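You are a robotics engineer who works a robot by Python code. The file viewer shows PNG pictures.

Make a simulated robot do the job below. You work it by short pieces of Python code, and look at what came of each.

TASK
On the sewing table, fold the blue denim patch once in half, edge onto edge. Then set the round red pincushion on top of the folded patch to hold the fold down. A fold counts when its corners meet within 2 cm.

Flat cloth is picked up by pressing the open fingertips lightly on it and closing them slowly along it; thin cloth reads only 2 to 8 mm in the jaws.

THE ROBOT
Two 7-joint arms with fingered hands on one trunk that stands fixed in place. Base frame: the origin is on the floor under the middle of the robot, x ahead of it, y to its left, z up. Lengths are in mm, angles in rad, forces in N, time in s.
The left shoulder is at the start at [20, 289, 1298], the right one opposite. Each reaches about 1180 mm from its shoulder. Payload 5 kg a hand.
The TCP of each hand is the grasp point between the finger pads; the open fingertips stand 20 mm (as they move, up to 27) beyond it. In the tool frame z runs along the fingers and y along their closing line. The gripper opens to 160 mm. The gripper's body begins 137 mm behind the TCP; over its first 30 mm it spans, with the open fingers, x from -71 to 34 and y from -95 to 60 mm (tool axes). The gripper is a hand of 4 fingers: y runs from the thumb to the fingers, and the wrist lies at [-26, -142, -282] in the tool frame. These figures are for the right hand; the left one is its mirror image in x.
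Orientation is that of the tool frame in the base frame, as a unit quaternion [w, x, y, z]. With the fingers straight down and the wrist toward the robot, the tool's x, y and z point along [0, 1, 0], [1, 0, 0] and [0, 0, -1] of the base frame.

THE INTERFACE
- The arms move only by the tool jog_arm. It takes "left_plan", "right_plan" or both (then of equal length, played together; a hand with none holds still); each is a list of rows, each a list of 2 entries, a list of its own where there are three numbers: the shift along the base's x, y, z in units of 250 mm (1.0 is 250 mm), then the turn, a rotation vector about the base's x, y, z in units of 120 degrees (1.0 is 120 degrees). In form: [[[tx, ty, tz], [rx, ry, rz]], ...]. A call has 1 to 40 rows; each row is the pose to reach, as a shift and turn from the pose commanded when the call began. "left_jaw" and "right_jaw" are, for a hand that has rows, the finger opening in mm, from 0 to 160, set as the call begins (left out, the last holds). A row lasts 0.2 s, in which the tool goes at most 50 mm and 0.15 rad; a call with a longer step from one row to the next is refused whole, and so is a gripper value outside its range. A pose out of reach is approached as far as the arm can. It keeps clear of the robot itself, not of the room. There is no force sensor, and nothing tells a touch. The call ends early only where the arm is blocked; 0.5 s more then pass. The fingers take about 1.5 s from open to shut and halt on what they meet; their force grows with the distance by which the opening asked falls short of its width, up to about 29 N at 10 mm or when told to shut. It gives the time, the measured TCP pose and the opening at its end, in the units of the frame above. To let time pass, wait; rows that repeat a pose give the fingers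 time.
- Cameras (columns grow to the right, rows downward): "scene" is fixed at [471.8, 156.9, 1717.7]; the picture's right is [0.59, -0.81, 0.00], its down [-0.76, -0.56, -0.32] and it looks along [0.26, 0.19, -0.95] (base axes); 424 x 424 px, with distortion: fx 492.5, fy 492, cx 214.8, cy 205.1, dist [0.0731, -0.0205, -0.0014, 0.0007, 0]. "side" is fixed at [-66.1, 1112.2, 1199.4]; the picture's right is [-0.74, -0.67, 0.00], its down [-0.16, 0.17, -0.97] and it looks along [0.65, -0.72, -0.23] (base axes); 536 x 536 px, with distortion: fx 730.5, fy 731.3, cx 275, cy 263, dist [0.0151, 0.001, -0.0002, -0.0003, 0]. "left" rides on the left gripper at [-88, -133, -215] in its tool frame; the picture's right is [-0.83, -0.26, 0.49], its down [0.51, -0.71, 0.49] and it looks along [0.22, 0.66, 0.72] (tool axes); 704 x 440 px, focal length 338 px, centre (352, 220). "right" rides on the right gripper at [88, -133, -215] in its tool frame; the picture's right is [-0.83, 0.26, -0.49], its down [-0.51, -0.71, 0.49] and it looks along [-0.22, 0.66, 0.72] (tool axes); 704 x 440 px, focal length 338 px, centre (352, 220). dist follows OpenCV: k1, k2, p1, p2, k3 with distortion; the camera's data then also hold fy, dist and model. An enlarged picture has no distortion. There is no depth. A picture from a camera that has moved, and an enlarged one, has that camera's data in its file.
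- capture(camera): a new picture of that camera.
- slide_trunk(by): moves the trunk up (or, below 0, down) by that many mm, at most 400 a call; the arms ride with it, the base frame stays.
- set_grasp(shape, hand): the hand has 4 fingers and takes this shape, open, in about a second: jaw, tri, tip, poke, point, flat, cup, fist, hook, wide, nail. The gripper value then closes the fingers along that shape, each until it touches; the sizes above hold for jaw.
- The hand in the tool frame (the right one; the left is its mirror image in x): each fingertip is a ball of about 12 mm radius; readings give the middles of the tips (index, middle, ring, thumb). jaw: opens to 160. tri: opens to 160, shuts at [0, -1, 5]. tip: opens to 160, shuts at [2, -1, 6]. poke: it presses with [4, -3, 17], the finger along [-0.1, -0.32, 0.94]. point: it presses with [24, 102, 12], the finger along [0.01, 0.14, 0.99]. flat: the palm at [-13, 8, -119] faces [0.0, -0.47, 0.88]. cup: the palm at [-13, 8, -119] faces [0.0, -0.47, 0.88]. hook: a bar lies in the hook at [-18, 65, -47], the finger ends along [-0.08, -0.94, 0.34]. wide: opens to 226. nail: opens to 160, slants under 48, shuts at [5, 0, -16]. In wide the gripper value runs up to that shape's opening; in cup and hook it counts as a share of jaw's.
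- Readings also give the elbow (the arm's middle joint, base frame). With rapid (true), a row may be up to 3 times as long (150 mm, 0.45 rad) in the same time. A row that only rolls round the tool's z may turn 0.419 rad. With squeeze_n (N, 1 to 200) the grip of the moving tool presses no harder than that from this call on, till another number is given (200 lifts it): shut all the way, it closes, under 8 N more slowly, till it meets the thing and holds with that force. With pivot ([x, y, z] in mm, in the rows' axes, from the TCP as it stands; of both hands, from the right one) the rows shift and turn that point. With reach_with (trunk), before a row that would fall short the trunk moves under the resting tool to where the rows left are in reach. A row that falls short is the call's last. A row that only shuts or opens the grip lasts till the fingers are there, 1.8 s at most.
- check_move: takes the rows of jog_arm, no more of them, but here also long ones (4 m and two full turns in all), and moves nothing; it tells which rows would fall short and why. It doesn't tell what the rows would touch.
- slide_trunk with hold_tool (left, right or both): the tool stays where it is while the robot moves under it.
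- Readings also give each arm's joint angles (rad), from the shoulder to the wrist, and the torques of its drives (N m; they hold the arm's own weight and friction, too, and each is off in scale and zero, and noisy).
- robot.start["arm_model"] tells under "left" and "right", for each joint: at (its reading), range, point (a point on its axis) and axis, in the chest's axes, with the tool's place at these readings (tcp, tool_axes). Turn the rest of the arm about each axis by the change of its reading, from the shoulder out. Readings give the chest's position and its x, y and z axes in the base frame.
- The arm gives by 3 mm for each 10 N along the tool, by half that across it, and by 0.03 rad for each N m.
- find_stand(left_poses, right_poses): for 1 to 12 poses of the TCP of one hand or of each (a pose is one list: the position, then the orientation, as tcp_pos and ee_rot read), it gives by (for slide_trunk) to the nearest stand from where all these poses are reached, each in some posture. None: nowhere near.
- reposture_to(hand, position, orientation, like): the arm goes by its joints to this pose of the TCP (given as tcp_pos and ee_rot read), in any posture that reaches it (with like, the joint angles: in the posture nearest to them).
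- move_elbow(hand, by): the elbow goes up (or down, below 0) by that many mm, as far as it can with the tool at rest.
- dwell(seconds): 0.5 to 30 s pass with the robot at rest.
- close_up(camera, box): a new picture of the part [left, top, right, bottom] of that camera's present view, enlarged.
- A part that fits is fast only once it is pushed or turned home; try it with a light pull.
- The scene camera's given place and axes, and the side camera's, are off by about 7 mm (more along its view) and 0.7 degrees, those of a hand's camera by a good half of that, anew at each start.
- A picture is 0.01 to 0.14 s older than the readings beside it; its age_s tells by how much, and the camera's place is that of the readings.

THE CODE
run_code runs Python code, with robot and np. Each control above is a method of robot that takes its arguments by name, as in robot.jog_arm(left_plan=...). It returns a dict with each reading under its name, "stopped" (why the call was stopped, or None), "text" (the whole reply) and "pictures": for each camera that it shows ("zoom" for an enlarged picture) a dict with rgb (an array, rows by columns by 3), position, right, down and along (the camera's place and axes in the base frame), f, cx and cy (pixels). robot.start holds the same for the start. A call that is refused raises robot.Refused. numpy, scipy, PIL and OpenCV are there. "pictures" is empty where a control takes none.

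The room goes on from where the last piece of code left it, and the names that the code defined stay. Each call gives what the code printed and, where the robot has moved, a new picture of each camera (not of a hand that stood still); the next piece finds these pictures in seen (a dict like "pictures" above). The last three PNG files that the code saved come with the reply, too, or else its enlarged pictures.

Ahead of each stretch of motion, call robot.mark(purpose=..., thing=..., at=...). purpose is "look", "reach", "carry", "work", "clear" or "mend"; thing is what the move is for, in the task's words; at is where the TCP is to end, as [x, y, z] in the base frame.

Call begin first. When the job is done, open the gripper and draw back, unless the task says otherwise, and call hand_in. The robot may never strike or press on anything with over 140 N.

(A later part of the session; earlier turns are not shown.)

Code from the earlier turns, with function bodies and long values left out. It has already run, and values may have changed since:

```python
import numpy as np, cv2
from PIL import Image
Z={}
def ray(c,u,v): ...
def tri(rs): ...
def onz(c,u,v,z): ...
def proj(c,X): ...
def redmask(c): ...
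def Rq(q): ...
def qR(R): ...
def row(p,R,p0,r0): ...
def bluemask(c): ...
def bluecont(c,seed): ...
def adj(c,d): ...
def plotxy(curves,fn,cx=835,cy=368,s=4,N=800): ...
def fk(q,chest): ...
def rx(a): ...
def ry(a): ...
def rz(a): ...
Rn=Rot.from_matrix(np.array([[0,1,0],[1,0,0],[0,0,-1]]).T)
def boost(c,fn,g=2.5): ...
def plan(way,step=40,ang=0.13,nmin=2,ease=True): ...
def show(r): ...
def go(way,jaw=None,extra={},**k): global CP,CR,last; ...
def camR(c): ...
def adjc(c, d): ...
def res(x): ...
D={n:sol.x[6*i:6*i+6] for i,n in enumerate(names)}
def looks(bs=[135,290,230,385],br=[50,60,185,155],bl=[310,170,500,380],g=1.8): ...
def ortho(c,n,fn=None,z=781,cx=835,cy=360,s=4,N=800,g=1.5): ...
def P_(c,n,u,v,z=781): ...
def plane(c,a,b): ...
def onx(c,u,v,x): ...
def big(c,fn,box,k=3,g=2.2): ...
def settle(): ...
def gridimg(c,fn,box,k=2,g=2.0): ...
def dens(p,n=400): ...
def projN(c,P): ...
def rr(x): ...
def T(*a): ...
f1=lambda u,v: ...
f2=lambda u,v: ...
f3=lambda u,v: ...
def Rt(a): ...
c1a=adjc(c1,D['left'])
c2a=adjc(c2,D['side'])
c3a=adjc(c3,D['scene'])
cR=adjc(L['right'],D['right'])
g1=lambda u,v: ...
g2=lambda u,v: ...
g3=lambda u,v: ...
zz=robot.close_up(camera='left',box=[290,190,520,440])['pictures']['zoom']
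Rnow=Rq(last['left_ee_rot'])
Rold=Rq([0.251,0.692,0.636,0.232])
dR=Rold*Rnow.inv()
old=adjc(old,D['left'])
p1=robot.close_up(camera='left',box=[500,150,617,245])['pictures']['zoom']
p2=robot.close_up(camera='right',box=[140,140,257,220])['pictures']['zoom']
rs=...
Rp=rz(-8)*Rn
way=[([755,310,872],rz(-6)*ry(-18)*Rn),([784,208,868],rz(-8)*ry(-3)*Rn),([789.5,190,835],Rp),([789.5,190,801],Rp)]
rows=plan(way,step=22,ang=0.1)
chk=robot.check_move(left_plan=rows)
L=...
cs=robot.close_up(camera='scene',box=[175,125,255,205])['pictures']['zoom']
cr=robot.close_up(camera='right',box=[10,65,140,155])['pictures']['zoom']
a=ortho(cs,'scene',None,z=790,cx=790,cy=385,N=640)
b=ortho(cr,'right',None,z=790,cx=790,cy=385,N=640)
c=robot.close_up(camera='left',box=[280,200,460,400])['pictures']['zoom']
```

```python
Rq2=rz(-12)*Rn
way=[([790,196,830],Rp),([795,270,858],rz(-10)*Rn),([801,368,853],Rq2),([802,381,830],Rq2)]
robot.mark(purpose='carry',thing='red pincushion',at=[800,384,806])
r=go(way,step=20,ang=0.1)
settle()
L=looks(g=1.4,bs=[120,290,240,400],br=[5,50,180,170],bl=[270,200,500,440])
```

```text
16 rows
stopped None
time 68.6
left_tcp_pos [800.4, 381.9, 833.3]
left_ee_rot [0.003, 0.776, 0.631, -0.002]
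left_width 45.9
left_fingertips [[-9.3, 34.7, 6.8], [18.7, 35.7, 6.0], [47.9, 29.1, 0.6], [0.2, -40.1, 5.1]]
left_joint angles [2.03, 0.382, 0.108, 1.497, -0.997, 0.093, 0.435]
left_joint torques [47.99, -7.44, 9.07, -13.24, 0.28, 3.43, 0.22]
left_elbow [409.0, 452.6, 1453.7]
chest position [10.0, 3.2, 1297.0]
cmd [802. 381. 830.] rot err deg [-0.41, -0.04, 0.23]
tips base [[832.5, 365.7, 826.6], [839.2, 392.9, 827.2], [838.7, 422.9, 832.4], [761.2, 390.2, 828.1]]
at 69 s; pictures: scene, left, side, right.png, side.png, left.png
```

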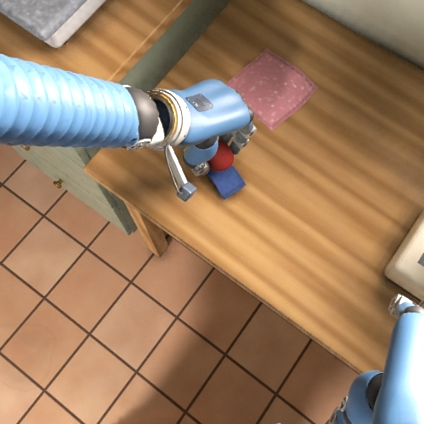

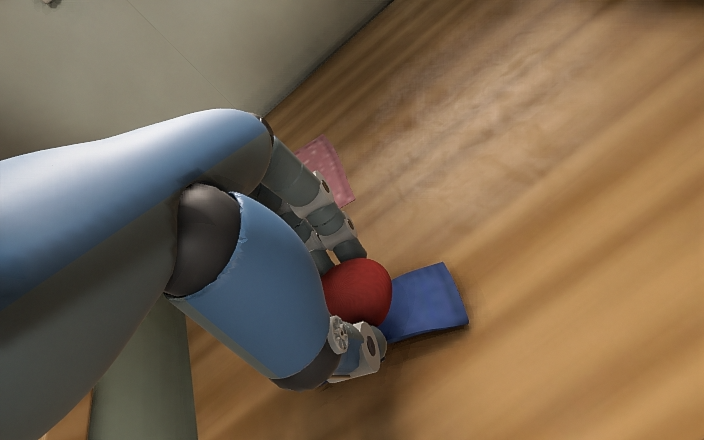

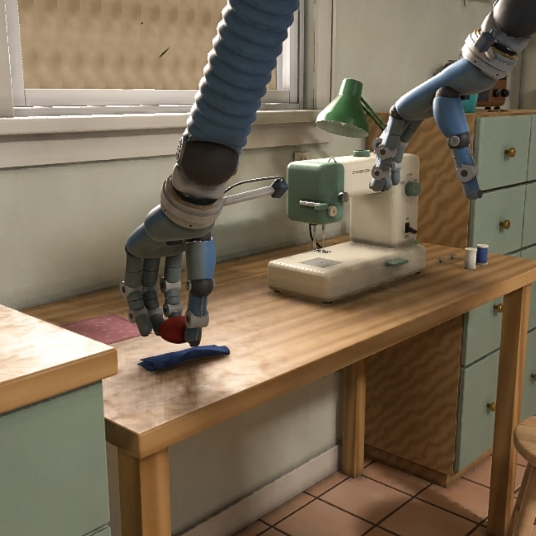

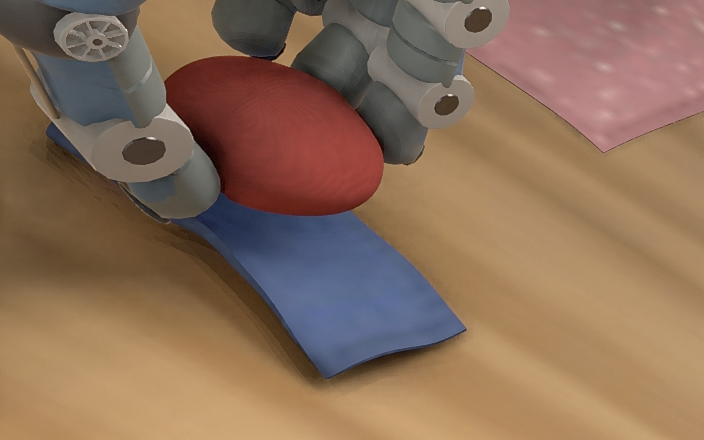

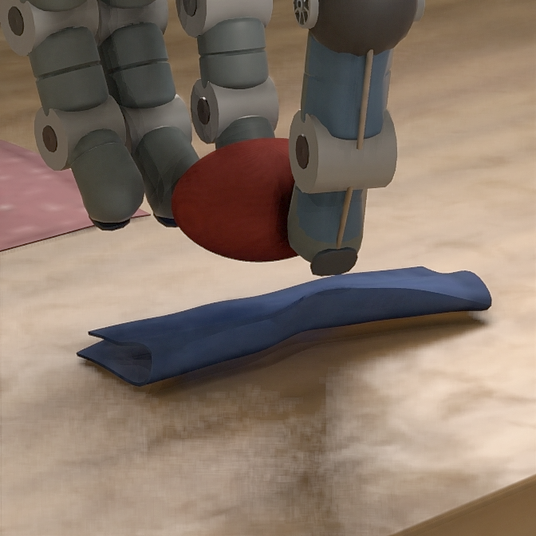

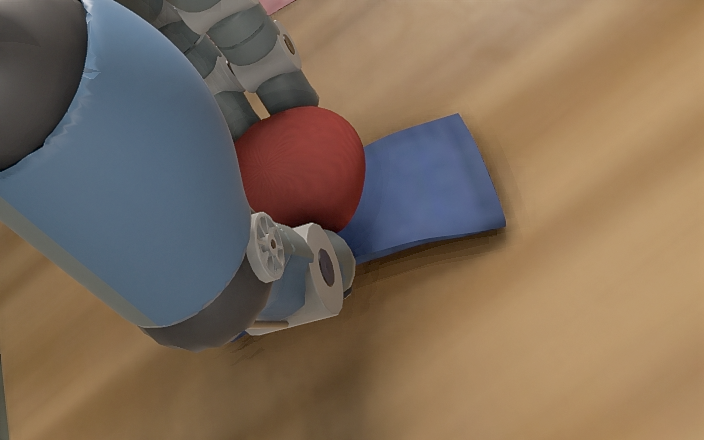

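```python
print(tri([ray(adjc(L['right'],D['right']),272,136),ray(adjc(L['side'],D['side']),252,200)]))
r=go([([796,382,816],Rq2)],step=5)
settle()
L=looks(g=1.4,bs=[120,290,240,400],br=[5,50,180,170],bl=[270,200,500,440])
```

```text
(array([801.3, 388.5, 826.8]), [1.2, 1.2])
4 rows
stopped None
time 70.8
left_tcp_pos [793.5, 382.0, 819.4]
left_ee_rot [0.003, 0.776, 0.631, -0.001]
left_width 45.9
left_fingertips [[-9.3, 34.7, 6.8], [18.7, 35.7, 6.0], [47.9, 29.1, 0.6], [0.2, -40.1, 5.1]]
left_joint angles [2.016, 0.351, 0.068, 1.508, -0.96, 0.145, 0.431]
left_joint torques [47.27, -6.04, 7.1, -13.57, 0.35, 3.57, 0.07]
left_elbow [414.0, 441.7, 1449.4]
chest position [9.9, 2.8, 1297.0]
cmd [796. 382. 816.] rot err deg [-0.34, -0.13, 0.23]
tips base [[825.6, 365.8, 812.8], [832.3, 393.0, 813.4], [831.8, 423.0, 818.6], [754.3, 390.3, 814.2]]
at 71 s; pictures: scene, left, side, right.png, side.png, left.png
```

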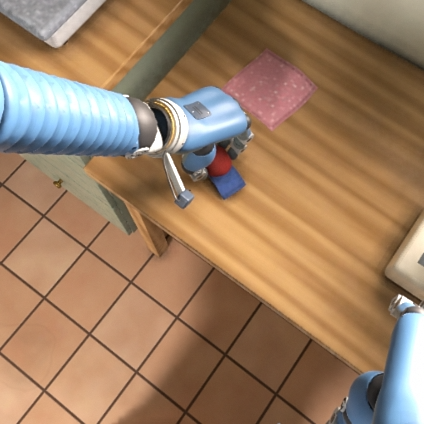

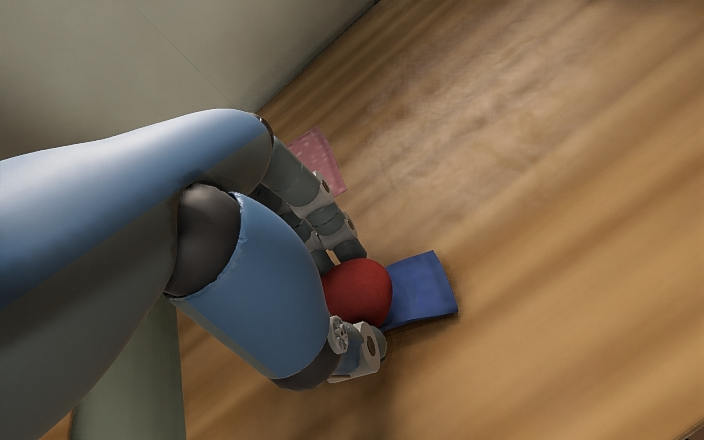

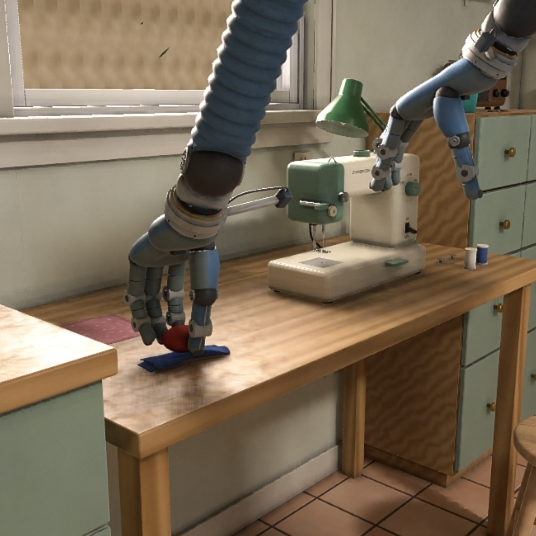

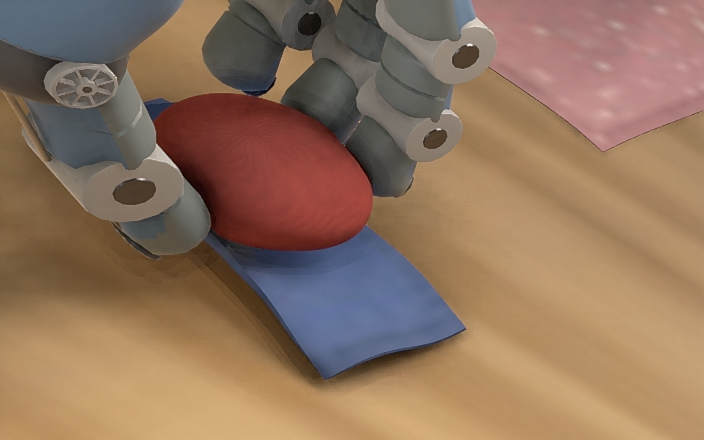

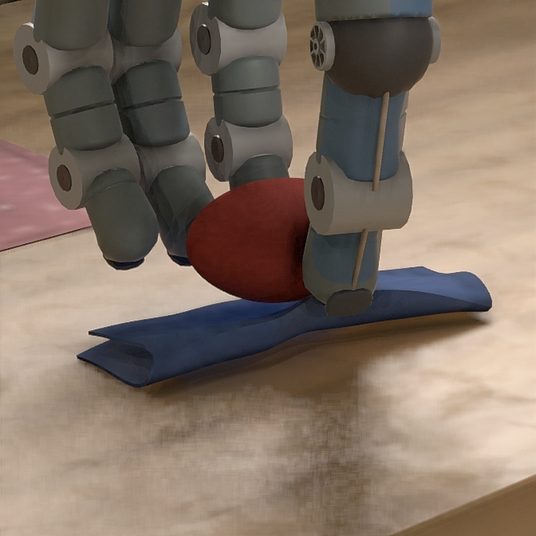

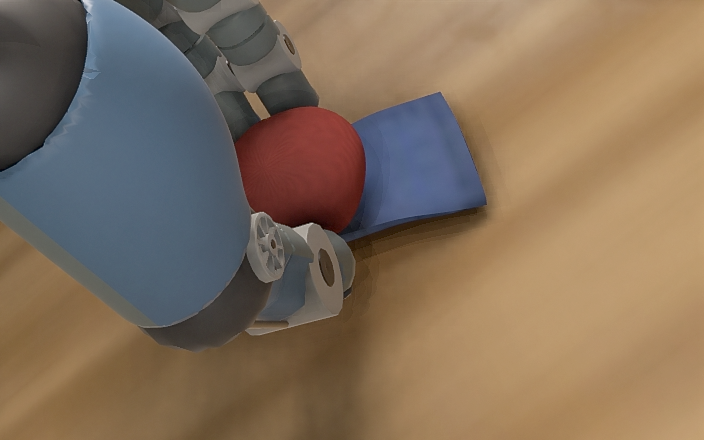

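```python
r=go([([795.5,384.5,806.5],Rq2)],step=4)
settle()
L=looks(g=1.4,bs=[120,290,240,400],br=[5,50,180,170],bl=[270,200,500,440])
```

```text
3 rows
stopped None
time 71.8
left_tcp_pos [792.9, 383.1, 810.3]
left_ee_rot [0.002, 0.776, 0.631, -0.001]
left_width 45.9
left_fingertips [[-9.3, 34.7, 6.8], [18.7, 35.7, 6.0], [47.9, 29.1, 0.6], [0.2, -40.1, 5.1]]
left_joint angles [2.0, 0.351, 0.066, 1.501, -0.956, 0.155, 0.428]
left_joint torques [47.33, -6.69, 6.81, -13.21, 0.36, 3.25, 0.13]
left_elbow [414.0, 442.7, 1440.1]
chest position [10.0, 2.9, 1297.0]
cmd [795.5 384.5 806.5] rot err deg [-0.25, -0.06, 0.23]
tips base [[825.0, 366.9, 803.6], [831.7, 394.1, 804.3], [831.2, 424.1, 809.6], [753.7, 391.5, 805.1]]
at 72 s; pictures: scene, left, side, right.png, side.png, left.png
```

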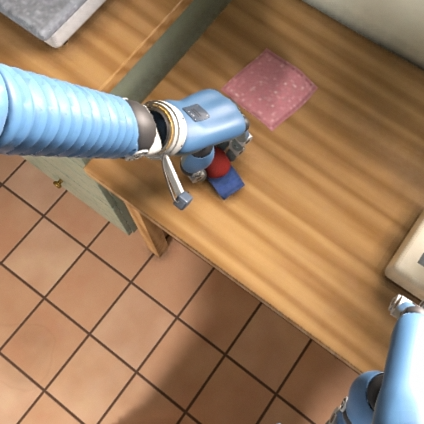

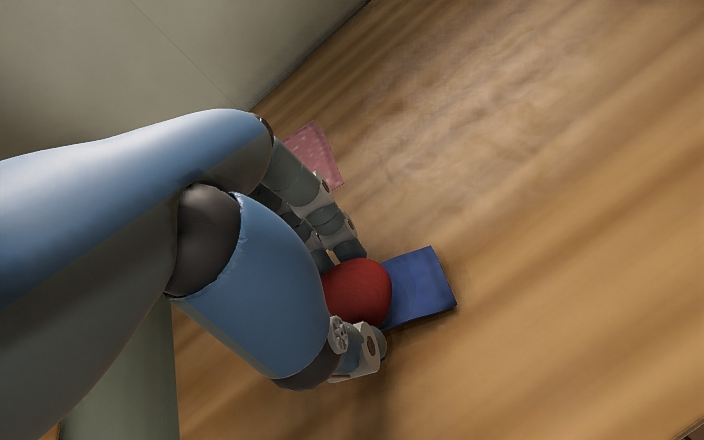

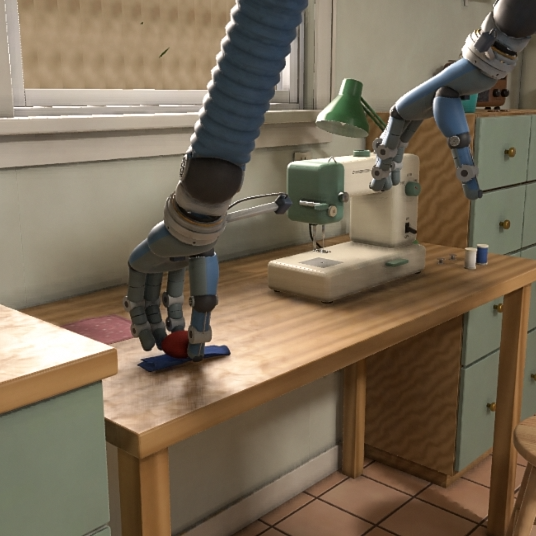

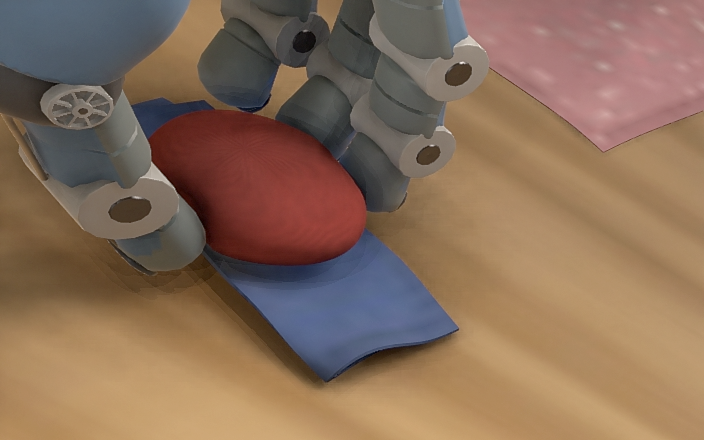

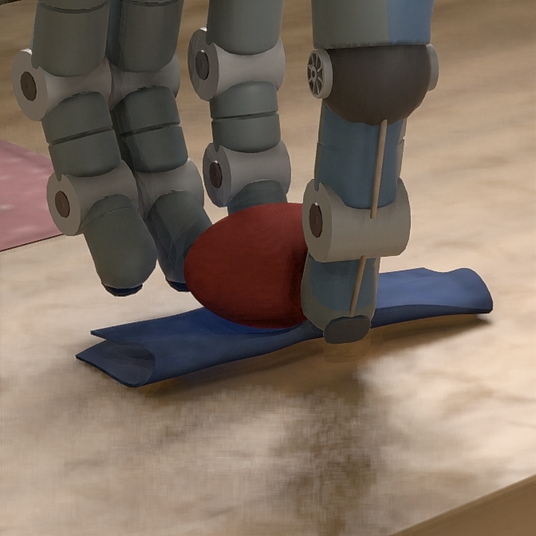

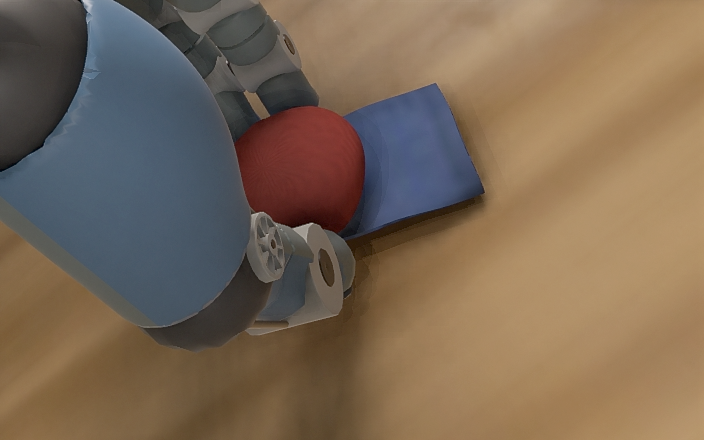

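```python
c1=robot.close_up(camera='right',box=[20,60,110,110])['pictures']['zoom'];c1a=adjc(c1,D['right']);gridimg(c1,'a.png',(0,0,704,440),1,2.0)
c2=robot.close_up(camera='side',box=[120,320,210,400])['pictures']['zoom'];c2a=adjc(c2,D['side']);gridimg(c2,'b.png',(0,100,536,420),2)
cR=adjc(L['right'],D['right']);cS=adjc(L['side'],D['side']);cL=adjc(L['left'],D['left'])
tl=T((cR,(206,101)),(cS,(90,332)));bl=T((cR,(166,98)),(cS,(76,357)));print(tl,bl,np.linalg.norm(tl[0]-bl[0]))
print('top R',T((cR,(459,329)),(cL,(436,84))))
print('cushion',tri([ray(cR,257,187),ray(cS,262,265)]))
```

```text
(array([830.2, 442.1, 785.4]), [0.3, 0.3]) (array([824.2, 453.5, 781.1]), [0.7, 0.7]) 13.605676235713766
top R (array([795.2, 312.5, 784.8]), [0.0, 0.0])
cushion (array([794. , 390.7, 804.3]), [1.4, 1.4])
at 72 s; pictures: a.png, b.png
```

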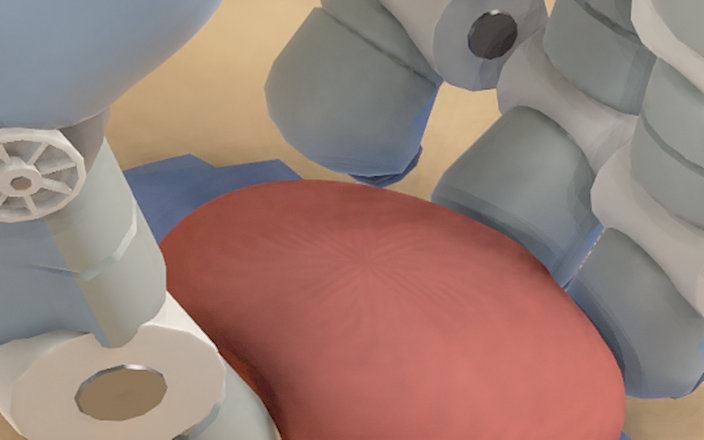

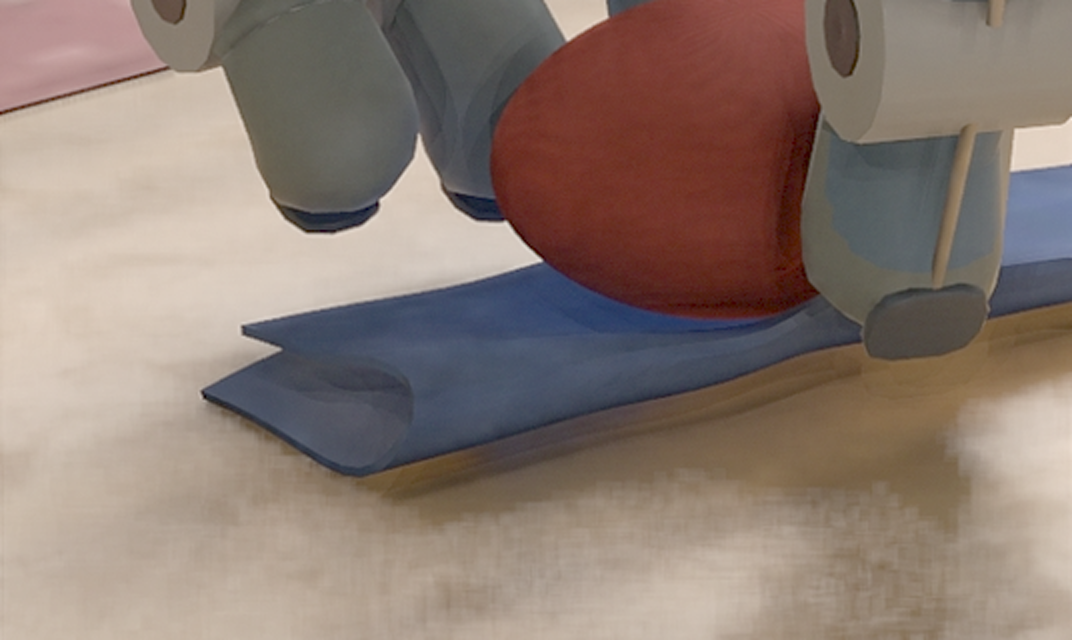

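```python
robot.mark(purpose='clear',thing='red pincushion',at=[700,420,930])
r=go([([795.5,384.5,806.5],Rq2)],jaw=100,nmin=1)
r=go([([795,385,850],Rq2),([770,395,895],Rq2),([690,425,935],rz(-5)*Rn)],step=22)
settle()
L=looks(g=1.4,bs=[120,290,240,400],br=[5,50,180,170],bl=[330,180,560,400])
```

```text
1 rows
stopped None
time 72.9
left_tcp_pos [792.9, 383.2, 810.3]
left_ee_rot [0.003, 0.776, 0.631, -0.001]
left_width 98.4
left_fingertips [[-10.7, 61.3, 6.8], [19.9, 62.3, 5.3], [47.8, 62.4, 0.6], [-0.8, -64.6, 4.3]]
left_joint angles [2.0, 0.349, 0.063, 1.501, -0.955, 0.157, 0.428]
left_joint torques [47.94, -6.94, 7.35, -13.49, 0.25, 3.33, 0.16]
left_elbow [413.7, 436.6, 1438.9]
chest position [9.9, 2.8, 1297.0]
cmd [795.5 384.5 806.5] rot err deg [-0.34, -0.13, 0.23]
tips base [[850.7, 360.2, 803.8], [858.0, 389.9, 805.1], [863.7, 417.3, 809.7], [729.5, 395.6, 805.8]]
11 rows
stopped None
time 76.3
left_tcp_pos [686.6, 424.8, 938.1]
left_ee_rot [0.001, 0.737, 0.676, 0.0]
left_width 98.5
left_fingertips [[-10.7, 61.3, 6.8], [19.9, 62.3, 5.3], [47.8, 62.4, 0.6], [-0.8, -64.6, 4.3]]
left_joint angles [2.384, 0.274, -0.192, 1.918, -0.848, 0.262, 0.457]
left_joint torques [38.16, -10.1, 3.43, -12.69, 0.38, 3.26, 0.25]
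left_elbow [339.5, 420.2, 1588.1]
chest position [9.9, 3.5, 1296.8]
cmd [690. 425. 935.] rot err deg [-0.08, -0.08, 0.06]
tips base [[746.8, 408.8, 931.4], [750.4, 439.2, 932.9], [752.9, 467.0, 937.5], [622.2, 429.6, 933.7]]
at 76 s; pictures: scene, left, side, right.png, side.png, left.png
```

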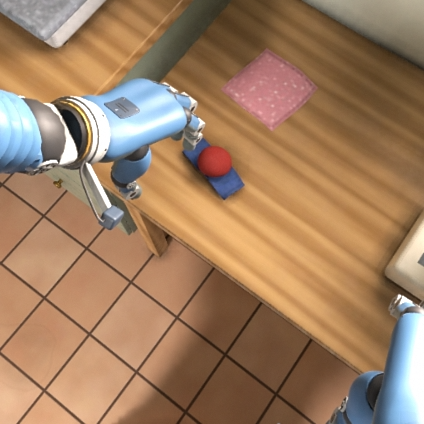

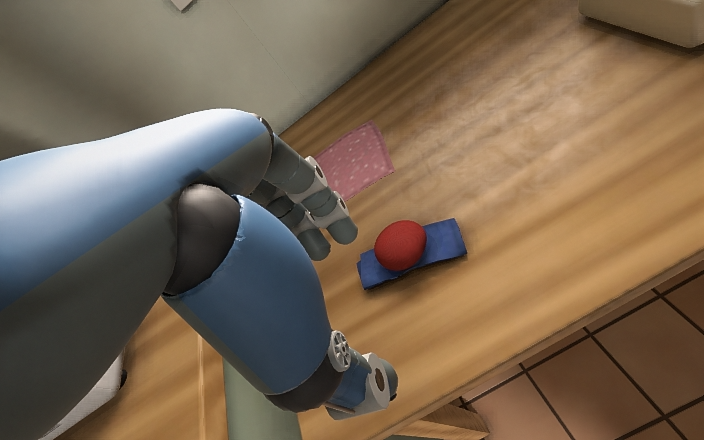

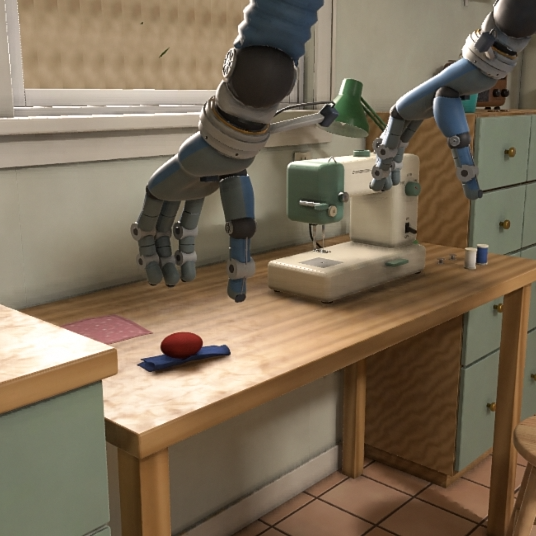

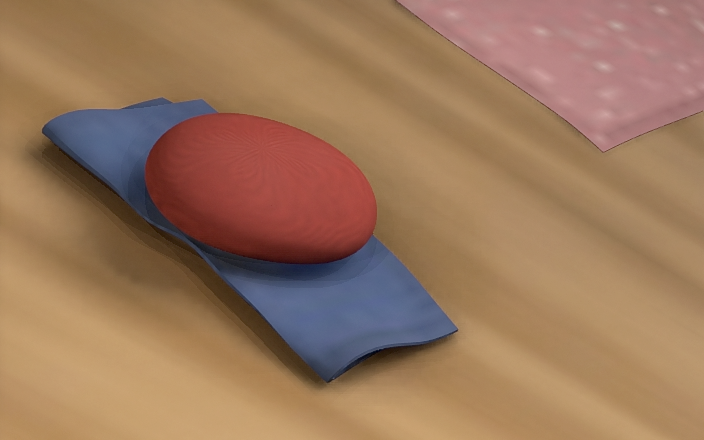

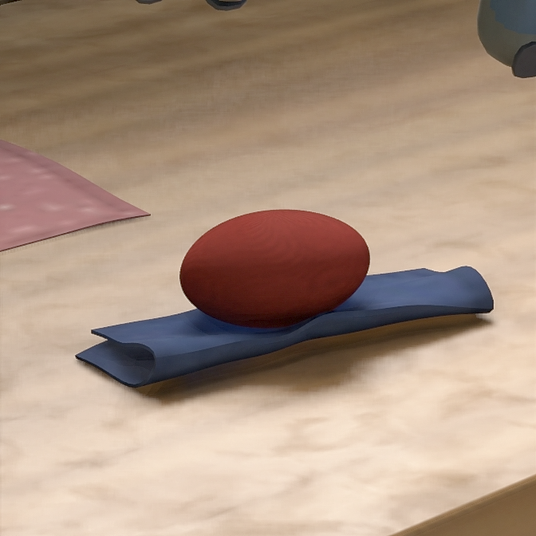

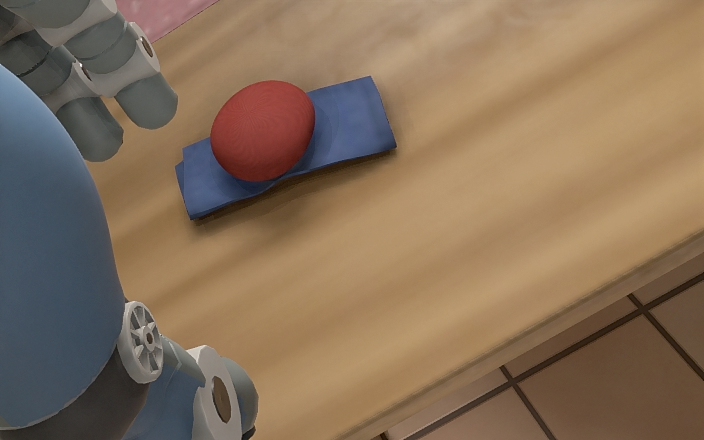

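```python
r=robot.dwell(seconds=2)
c1=robot.close_up(camera='right',box=[70,110,187,183])['pictures']['zoom'];c1a=adjc(c1,D['right']);gridimg(c1,'a.png',(0,0,500,330),2,2.4)
c2=robot.close_up(camera='left',box=[350,210,475,300])['pictures']['zoom'];c2a=adjc(c2,D['left']);gridimg(c2,'b.png',(0,0,704,440),1.5,2.0)
c3=robot.close_up(camera='scene',box=[178,132,249,203])['pictures']['zoom'];c3a=adjc(c3,D['scene']);gridimg(c3,'c.png',(0,0,424,424),2,1.6)
cR=adjc(L['right'],D['right']);cS=adjc(L['side'],D['side']);cL=adjc(L['left'],D['left'])
tl=T((cR,(206,100)),(cS,(91,331)));bl=T((cR,(165,98)),(cS,(76,357)));print(tl,bl,np.linalg.norm(tl[0]-bl[0]))
print('top R',T((cR,(458,331)),(cL,(371,76))))
print('cushion',tri([ray(adjc(p,D[n]),*cv2.fitEllipse(redmask(p))[0]) for p,n in((c2,'left'),(c3,'scene'))]))
print('pink corner',onz(cR,604,152,780))
```

```text
(array([830.1, 441.9, 785.9]), [0.5, 0.5]) (array([823.9, 453.7, 781.2]), [0.7, 0.7]) 14.08715956739329
top R (array([796.8, 314. , 781.3]), [0.3, 0.3])
cushion (array([793.9, 387.5, 801.8]), [0.7, 0.7])
pink corner [929.2 337.5 780. ]
at 78 s; pictures: scene, side, a.png, b.png, c.png
```

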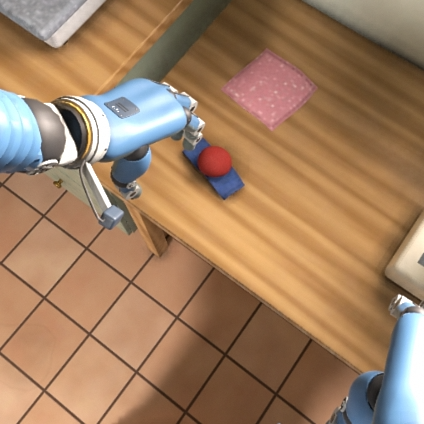

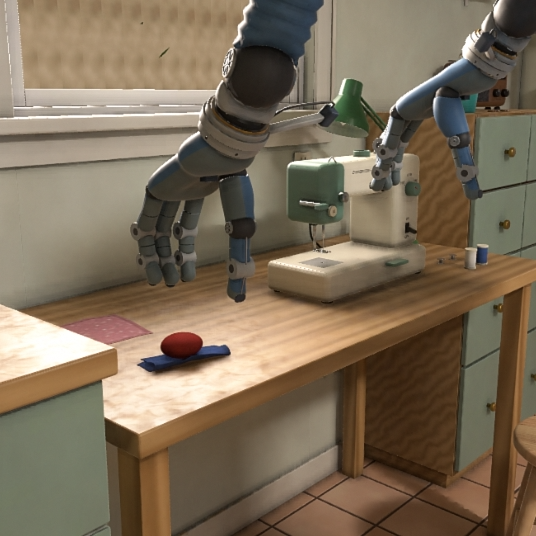

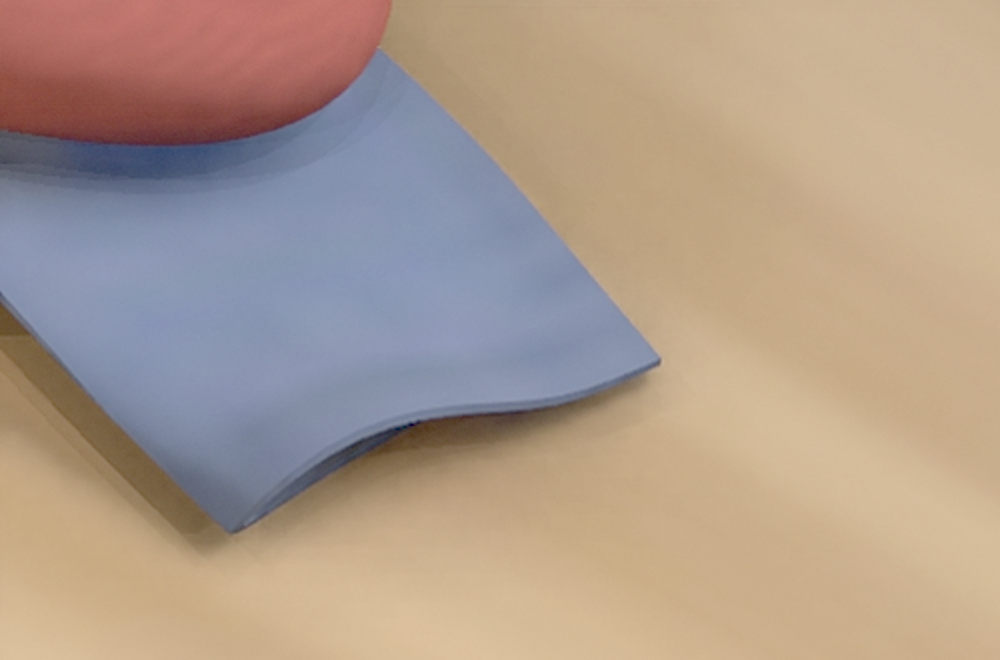

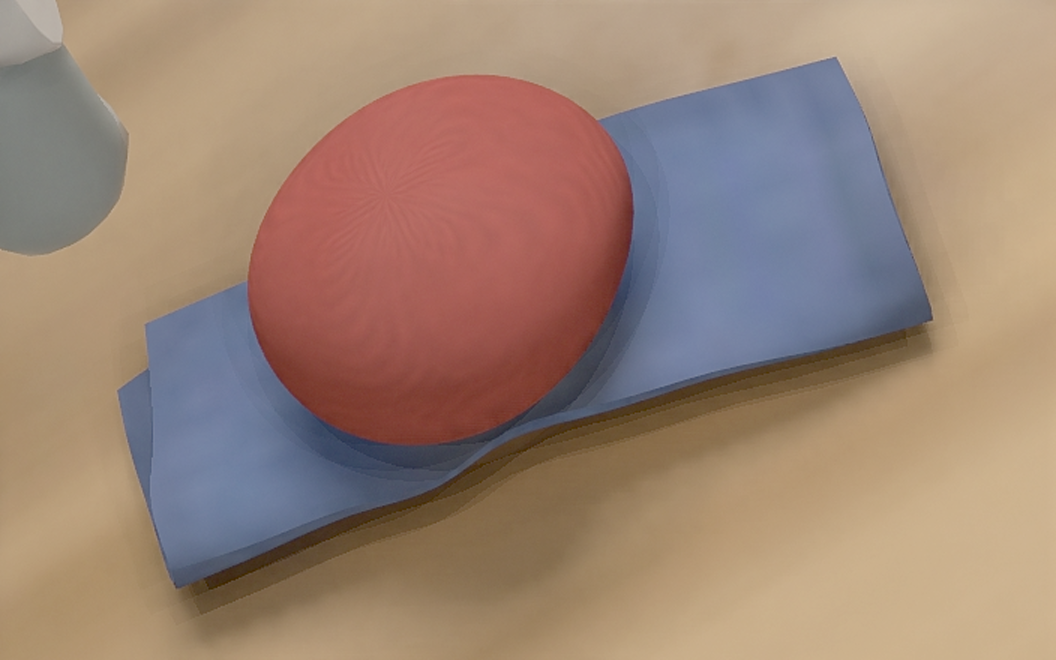

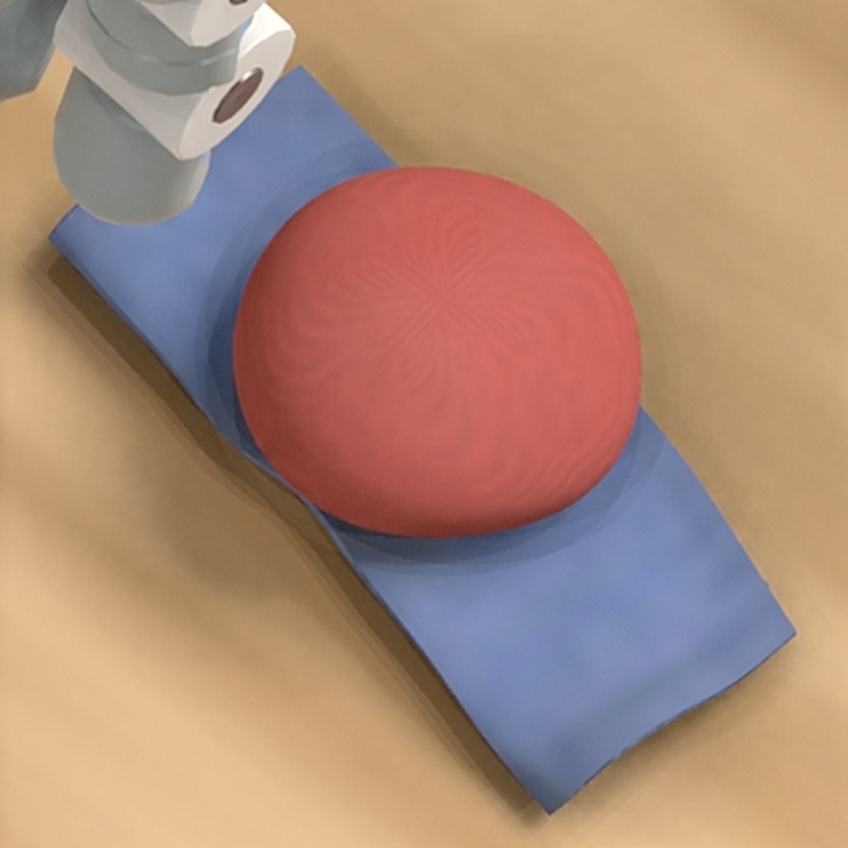

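Request:
hand_in()

```text
Handed in.
```

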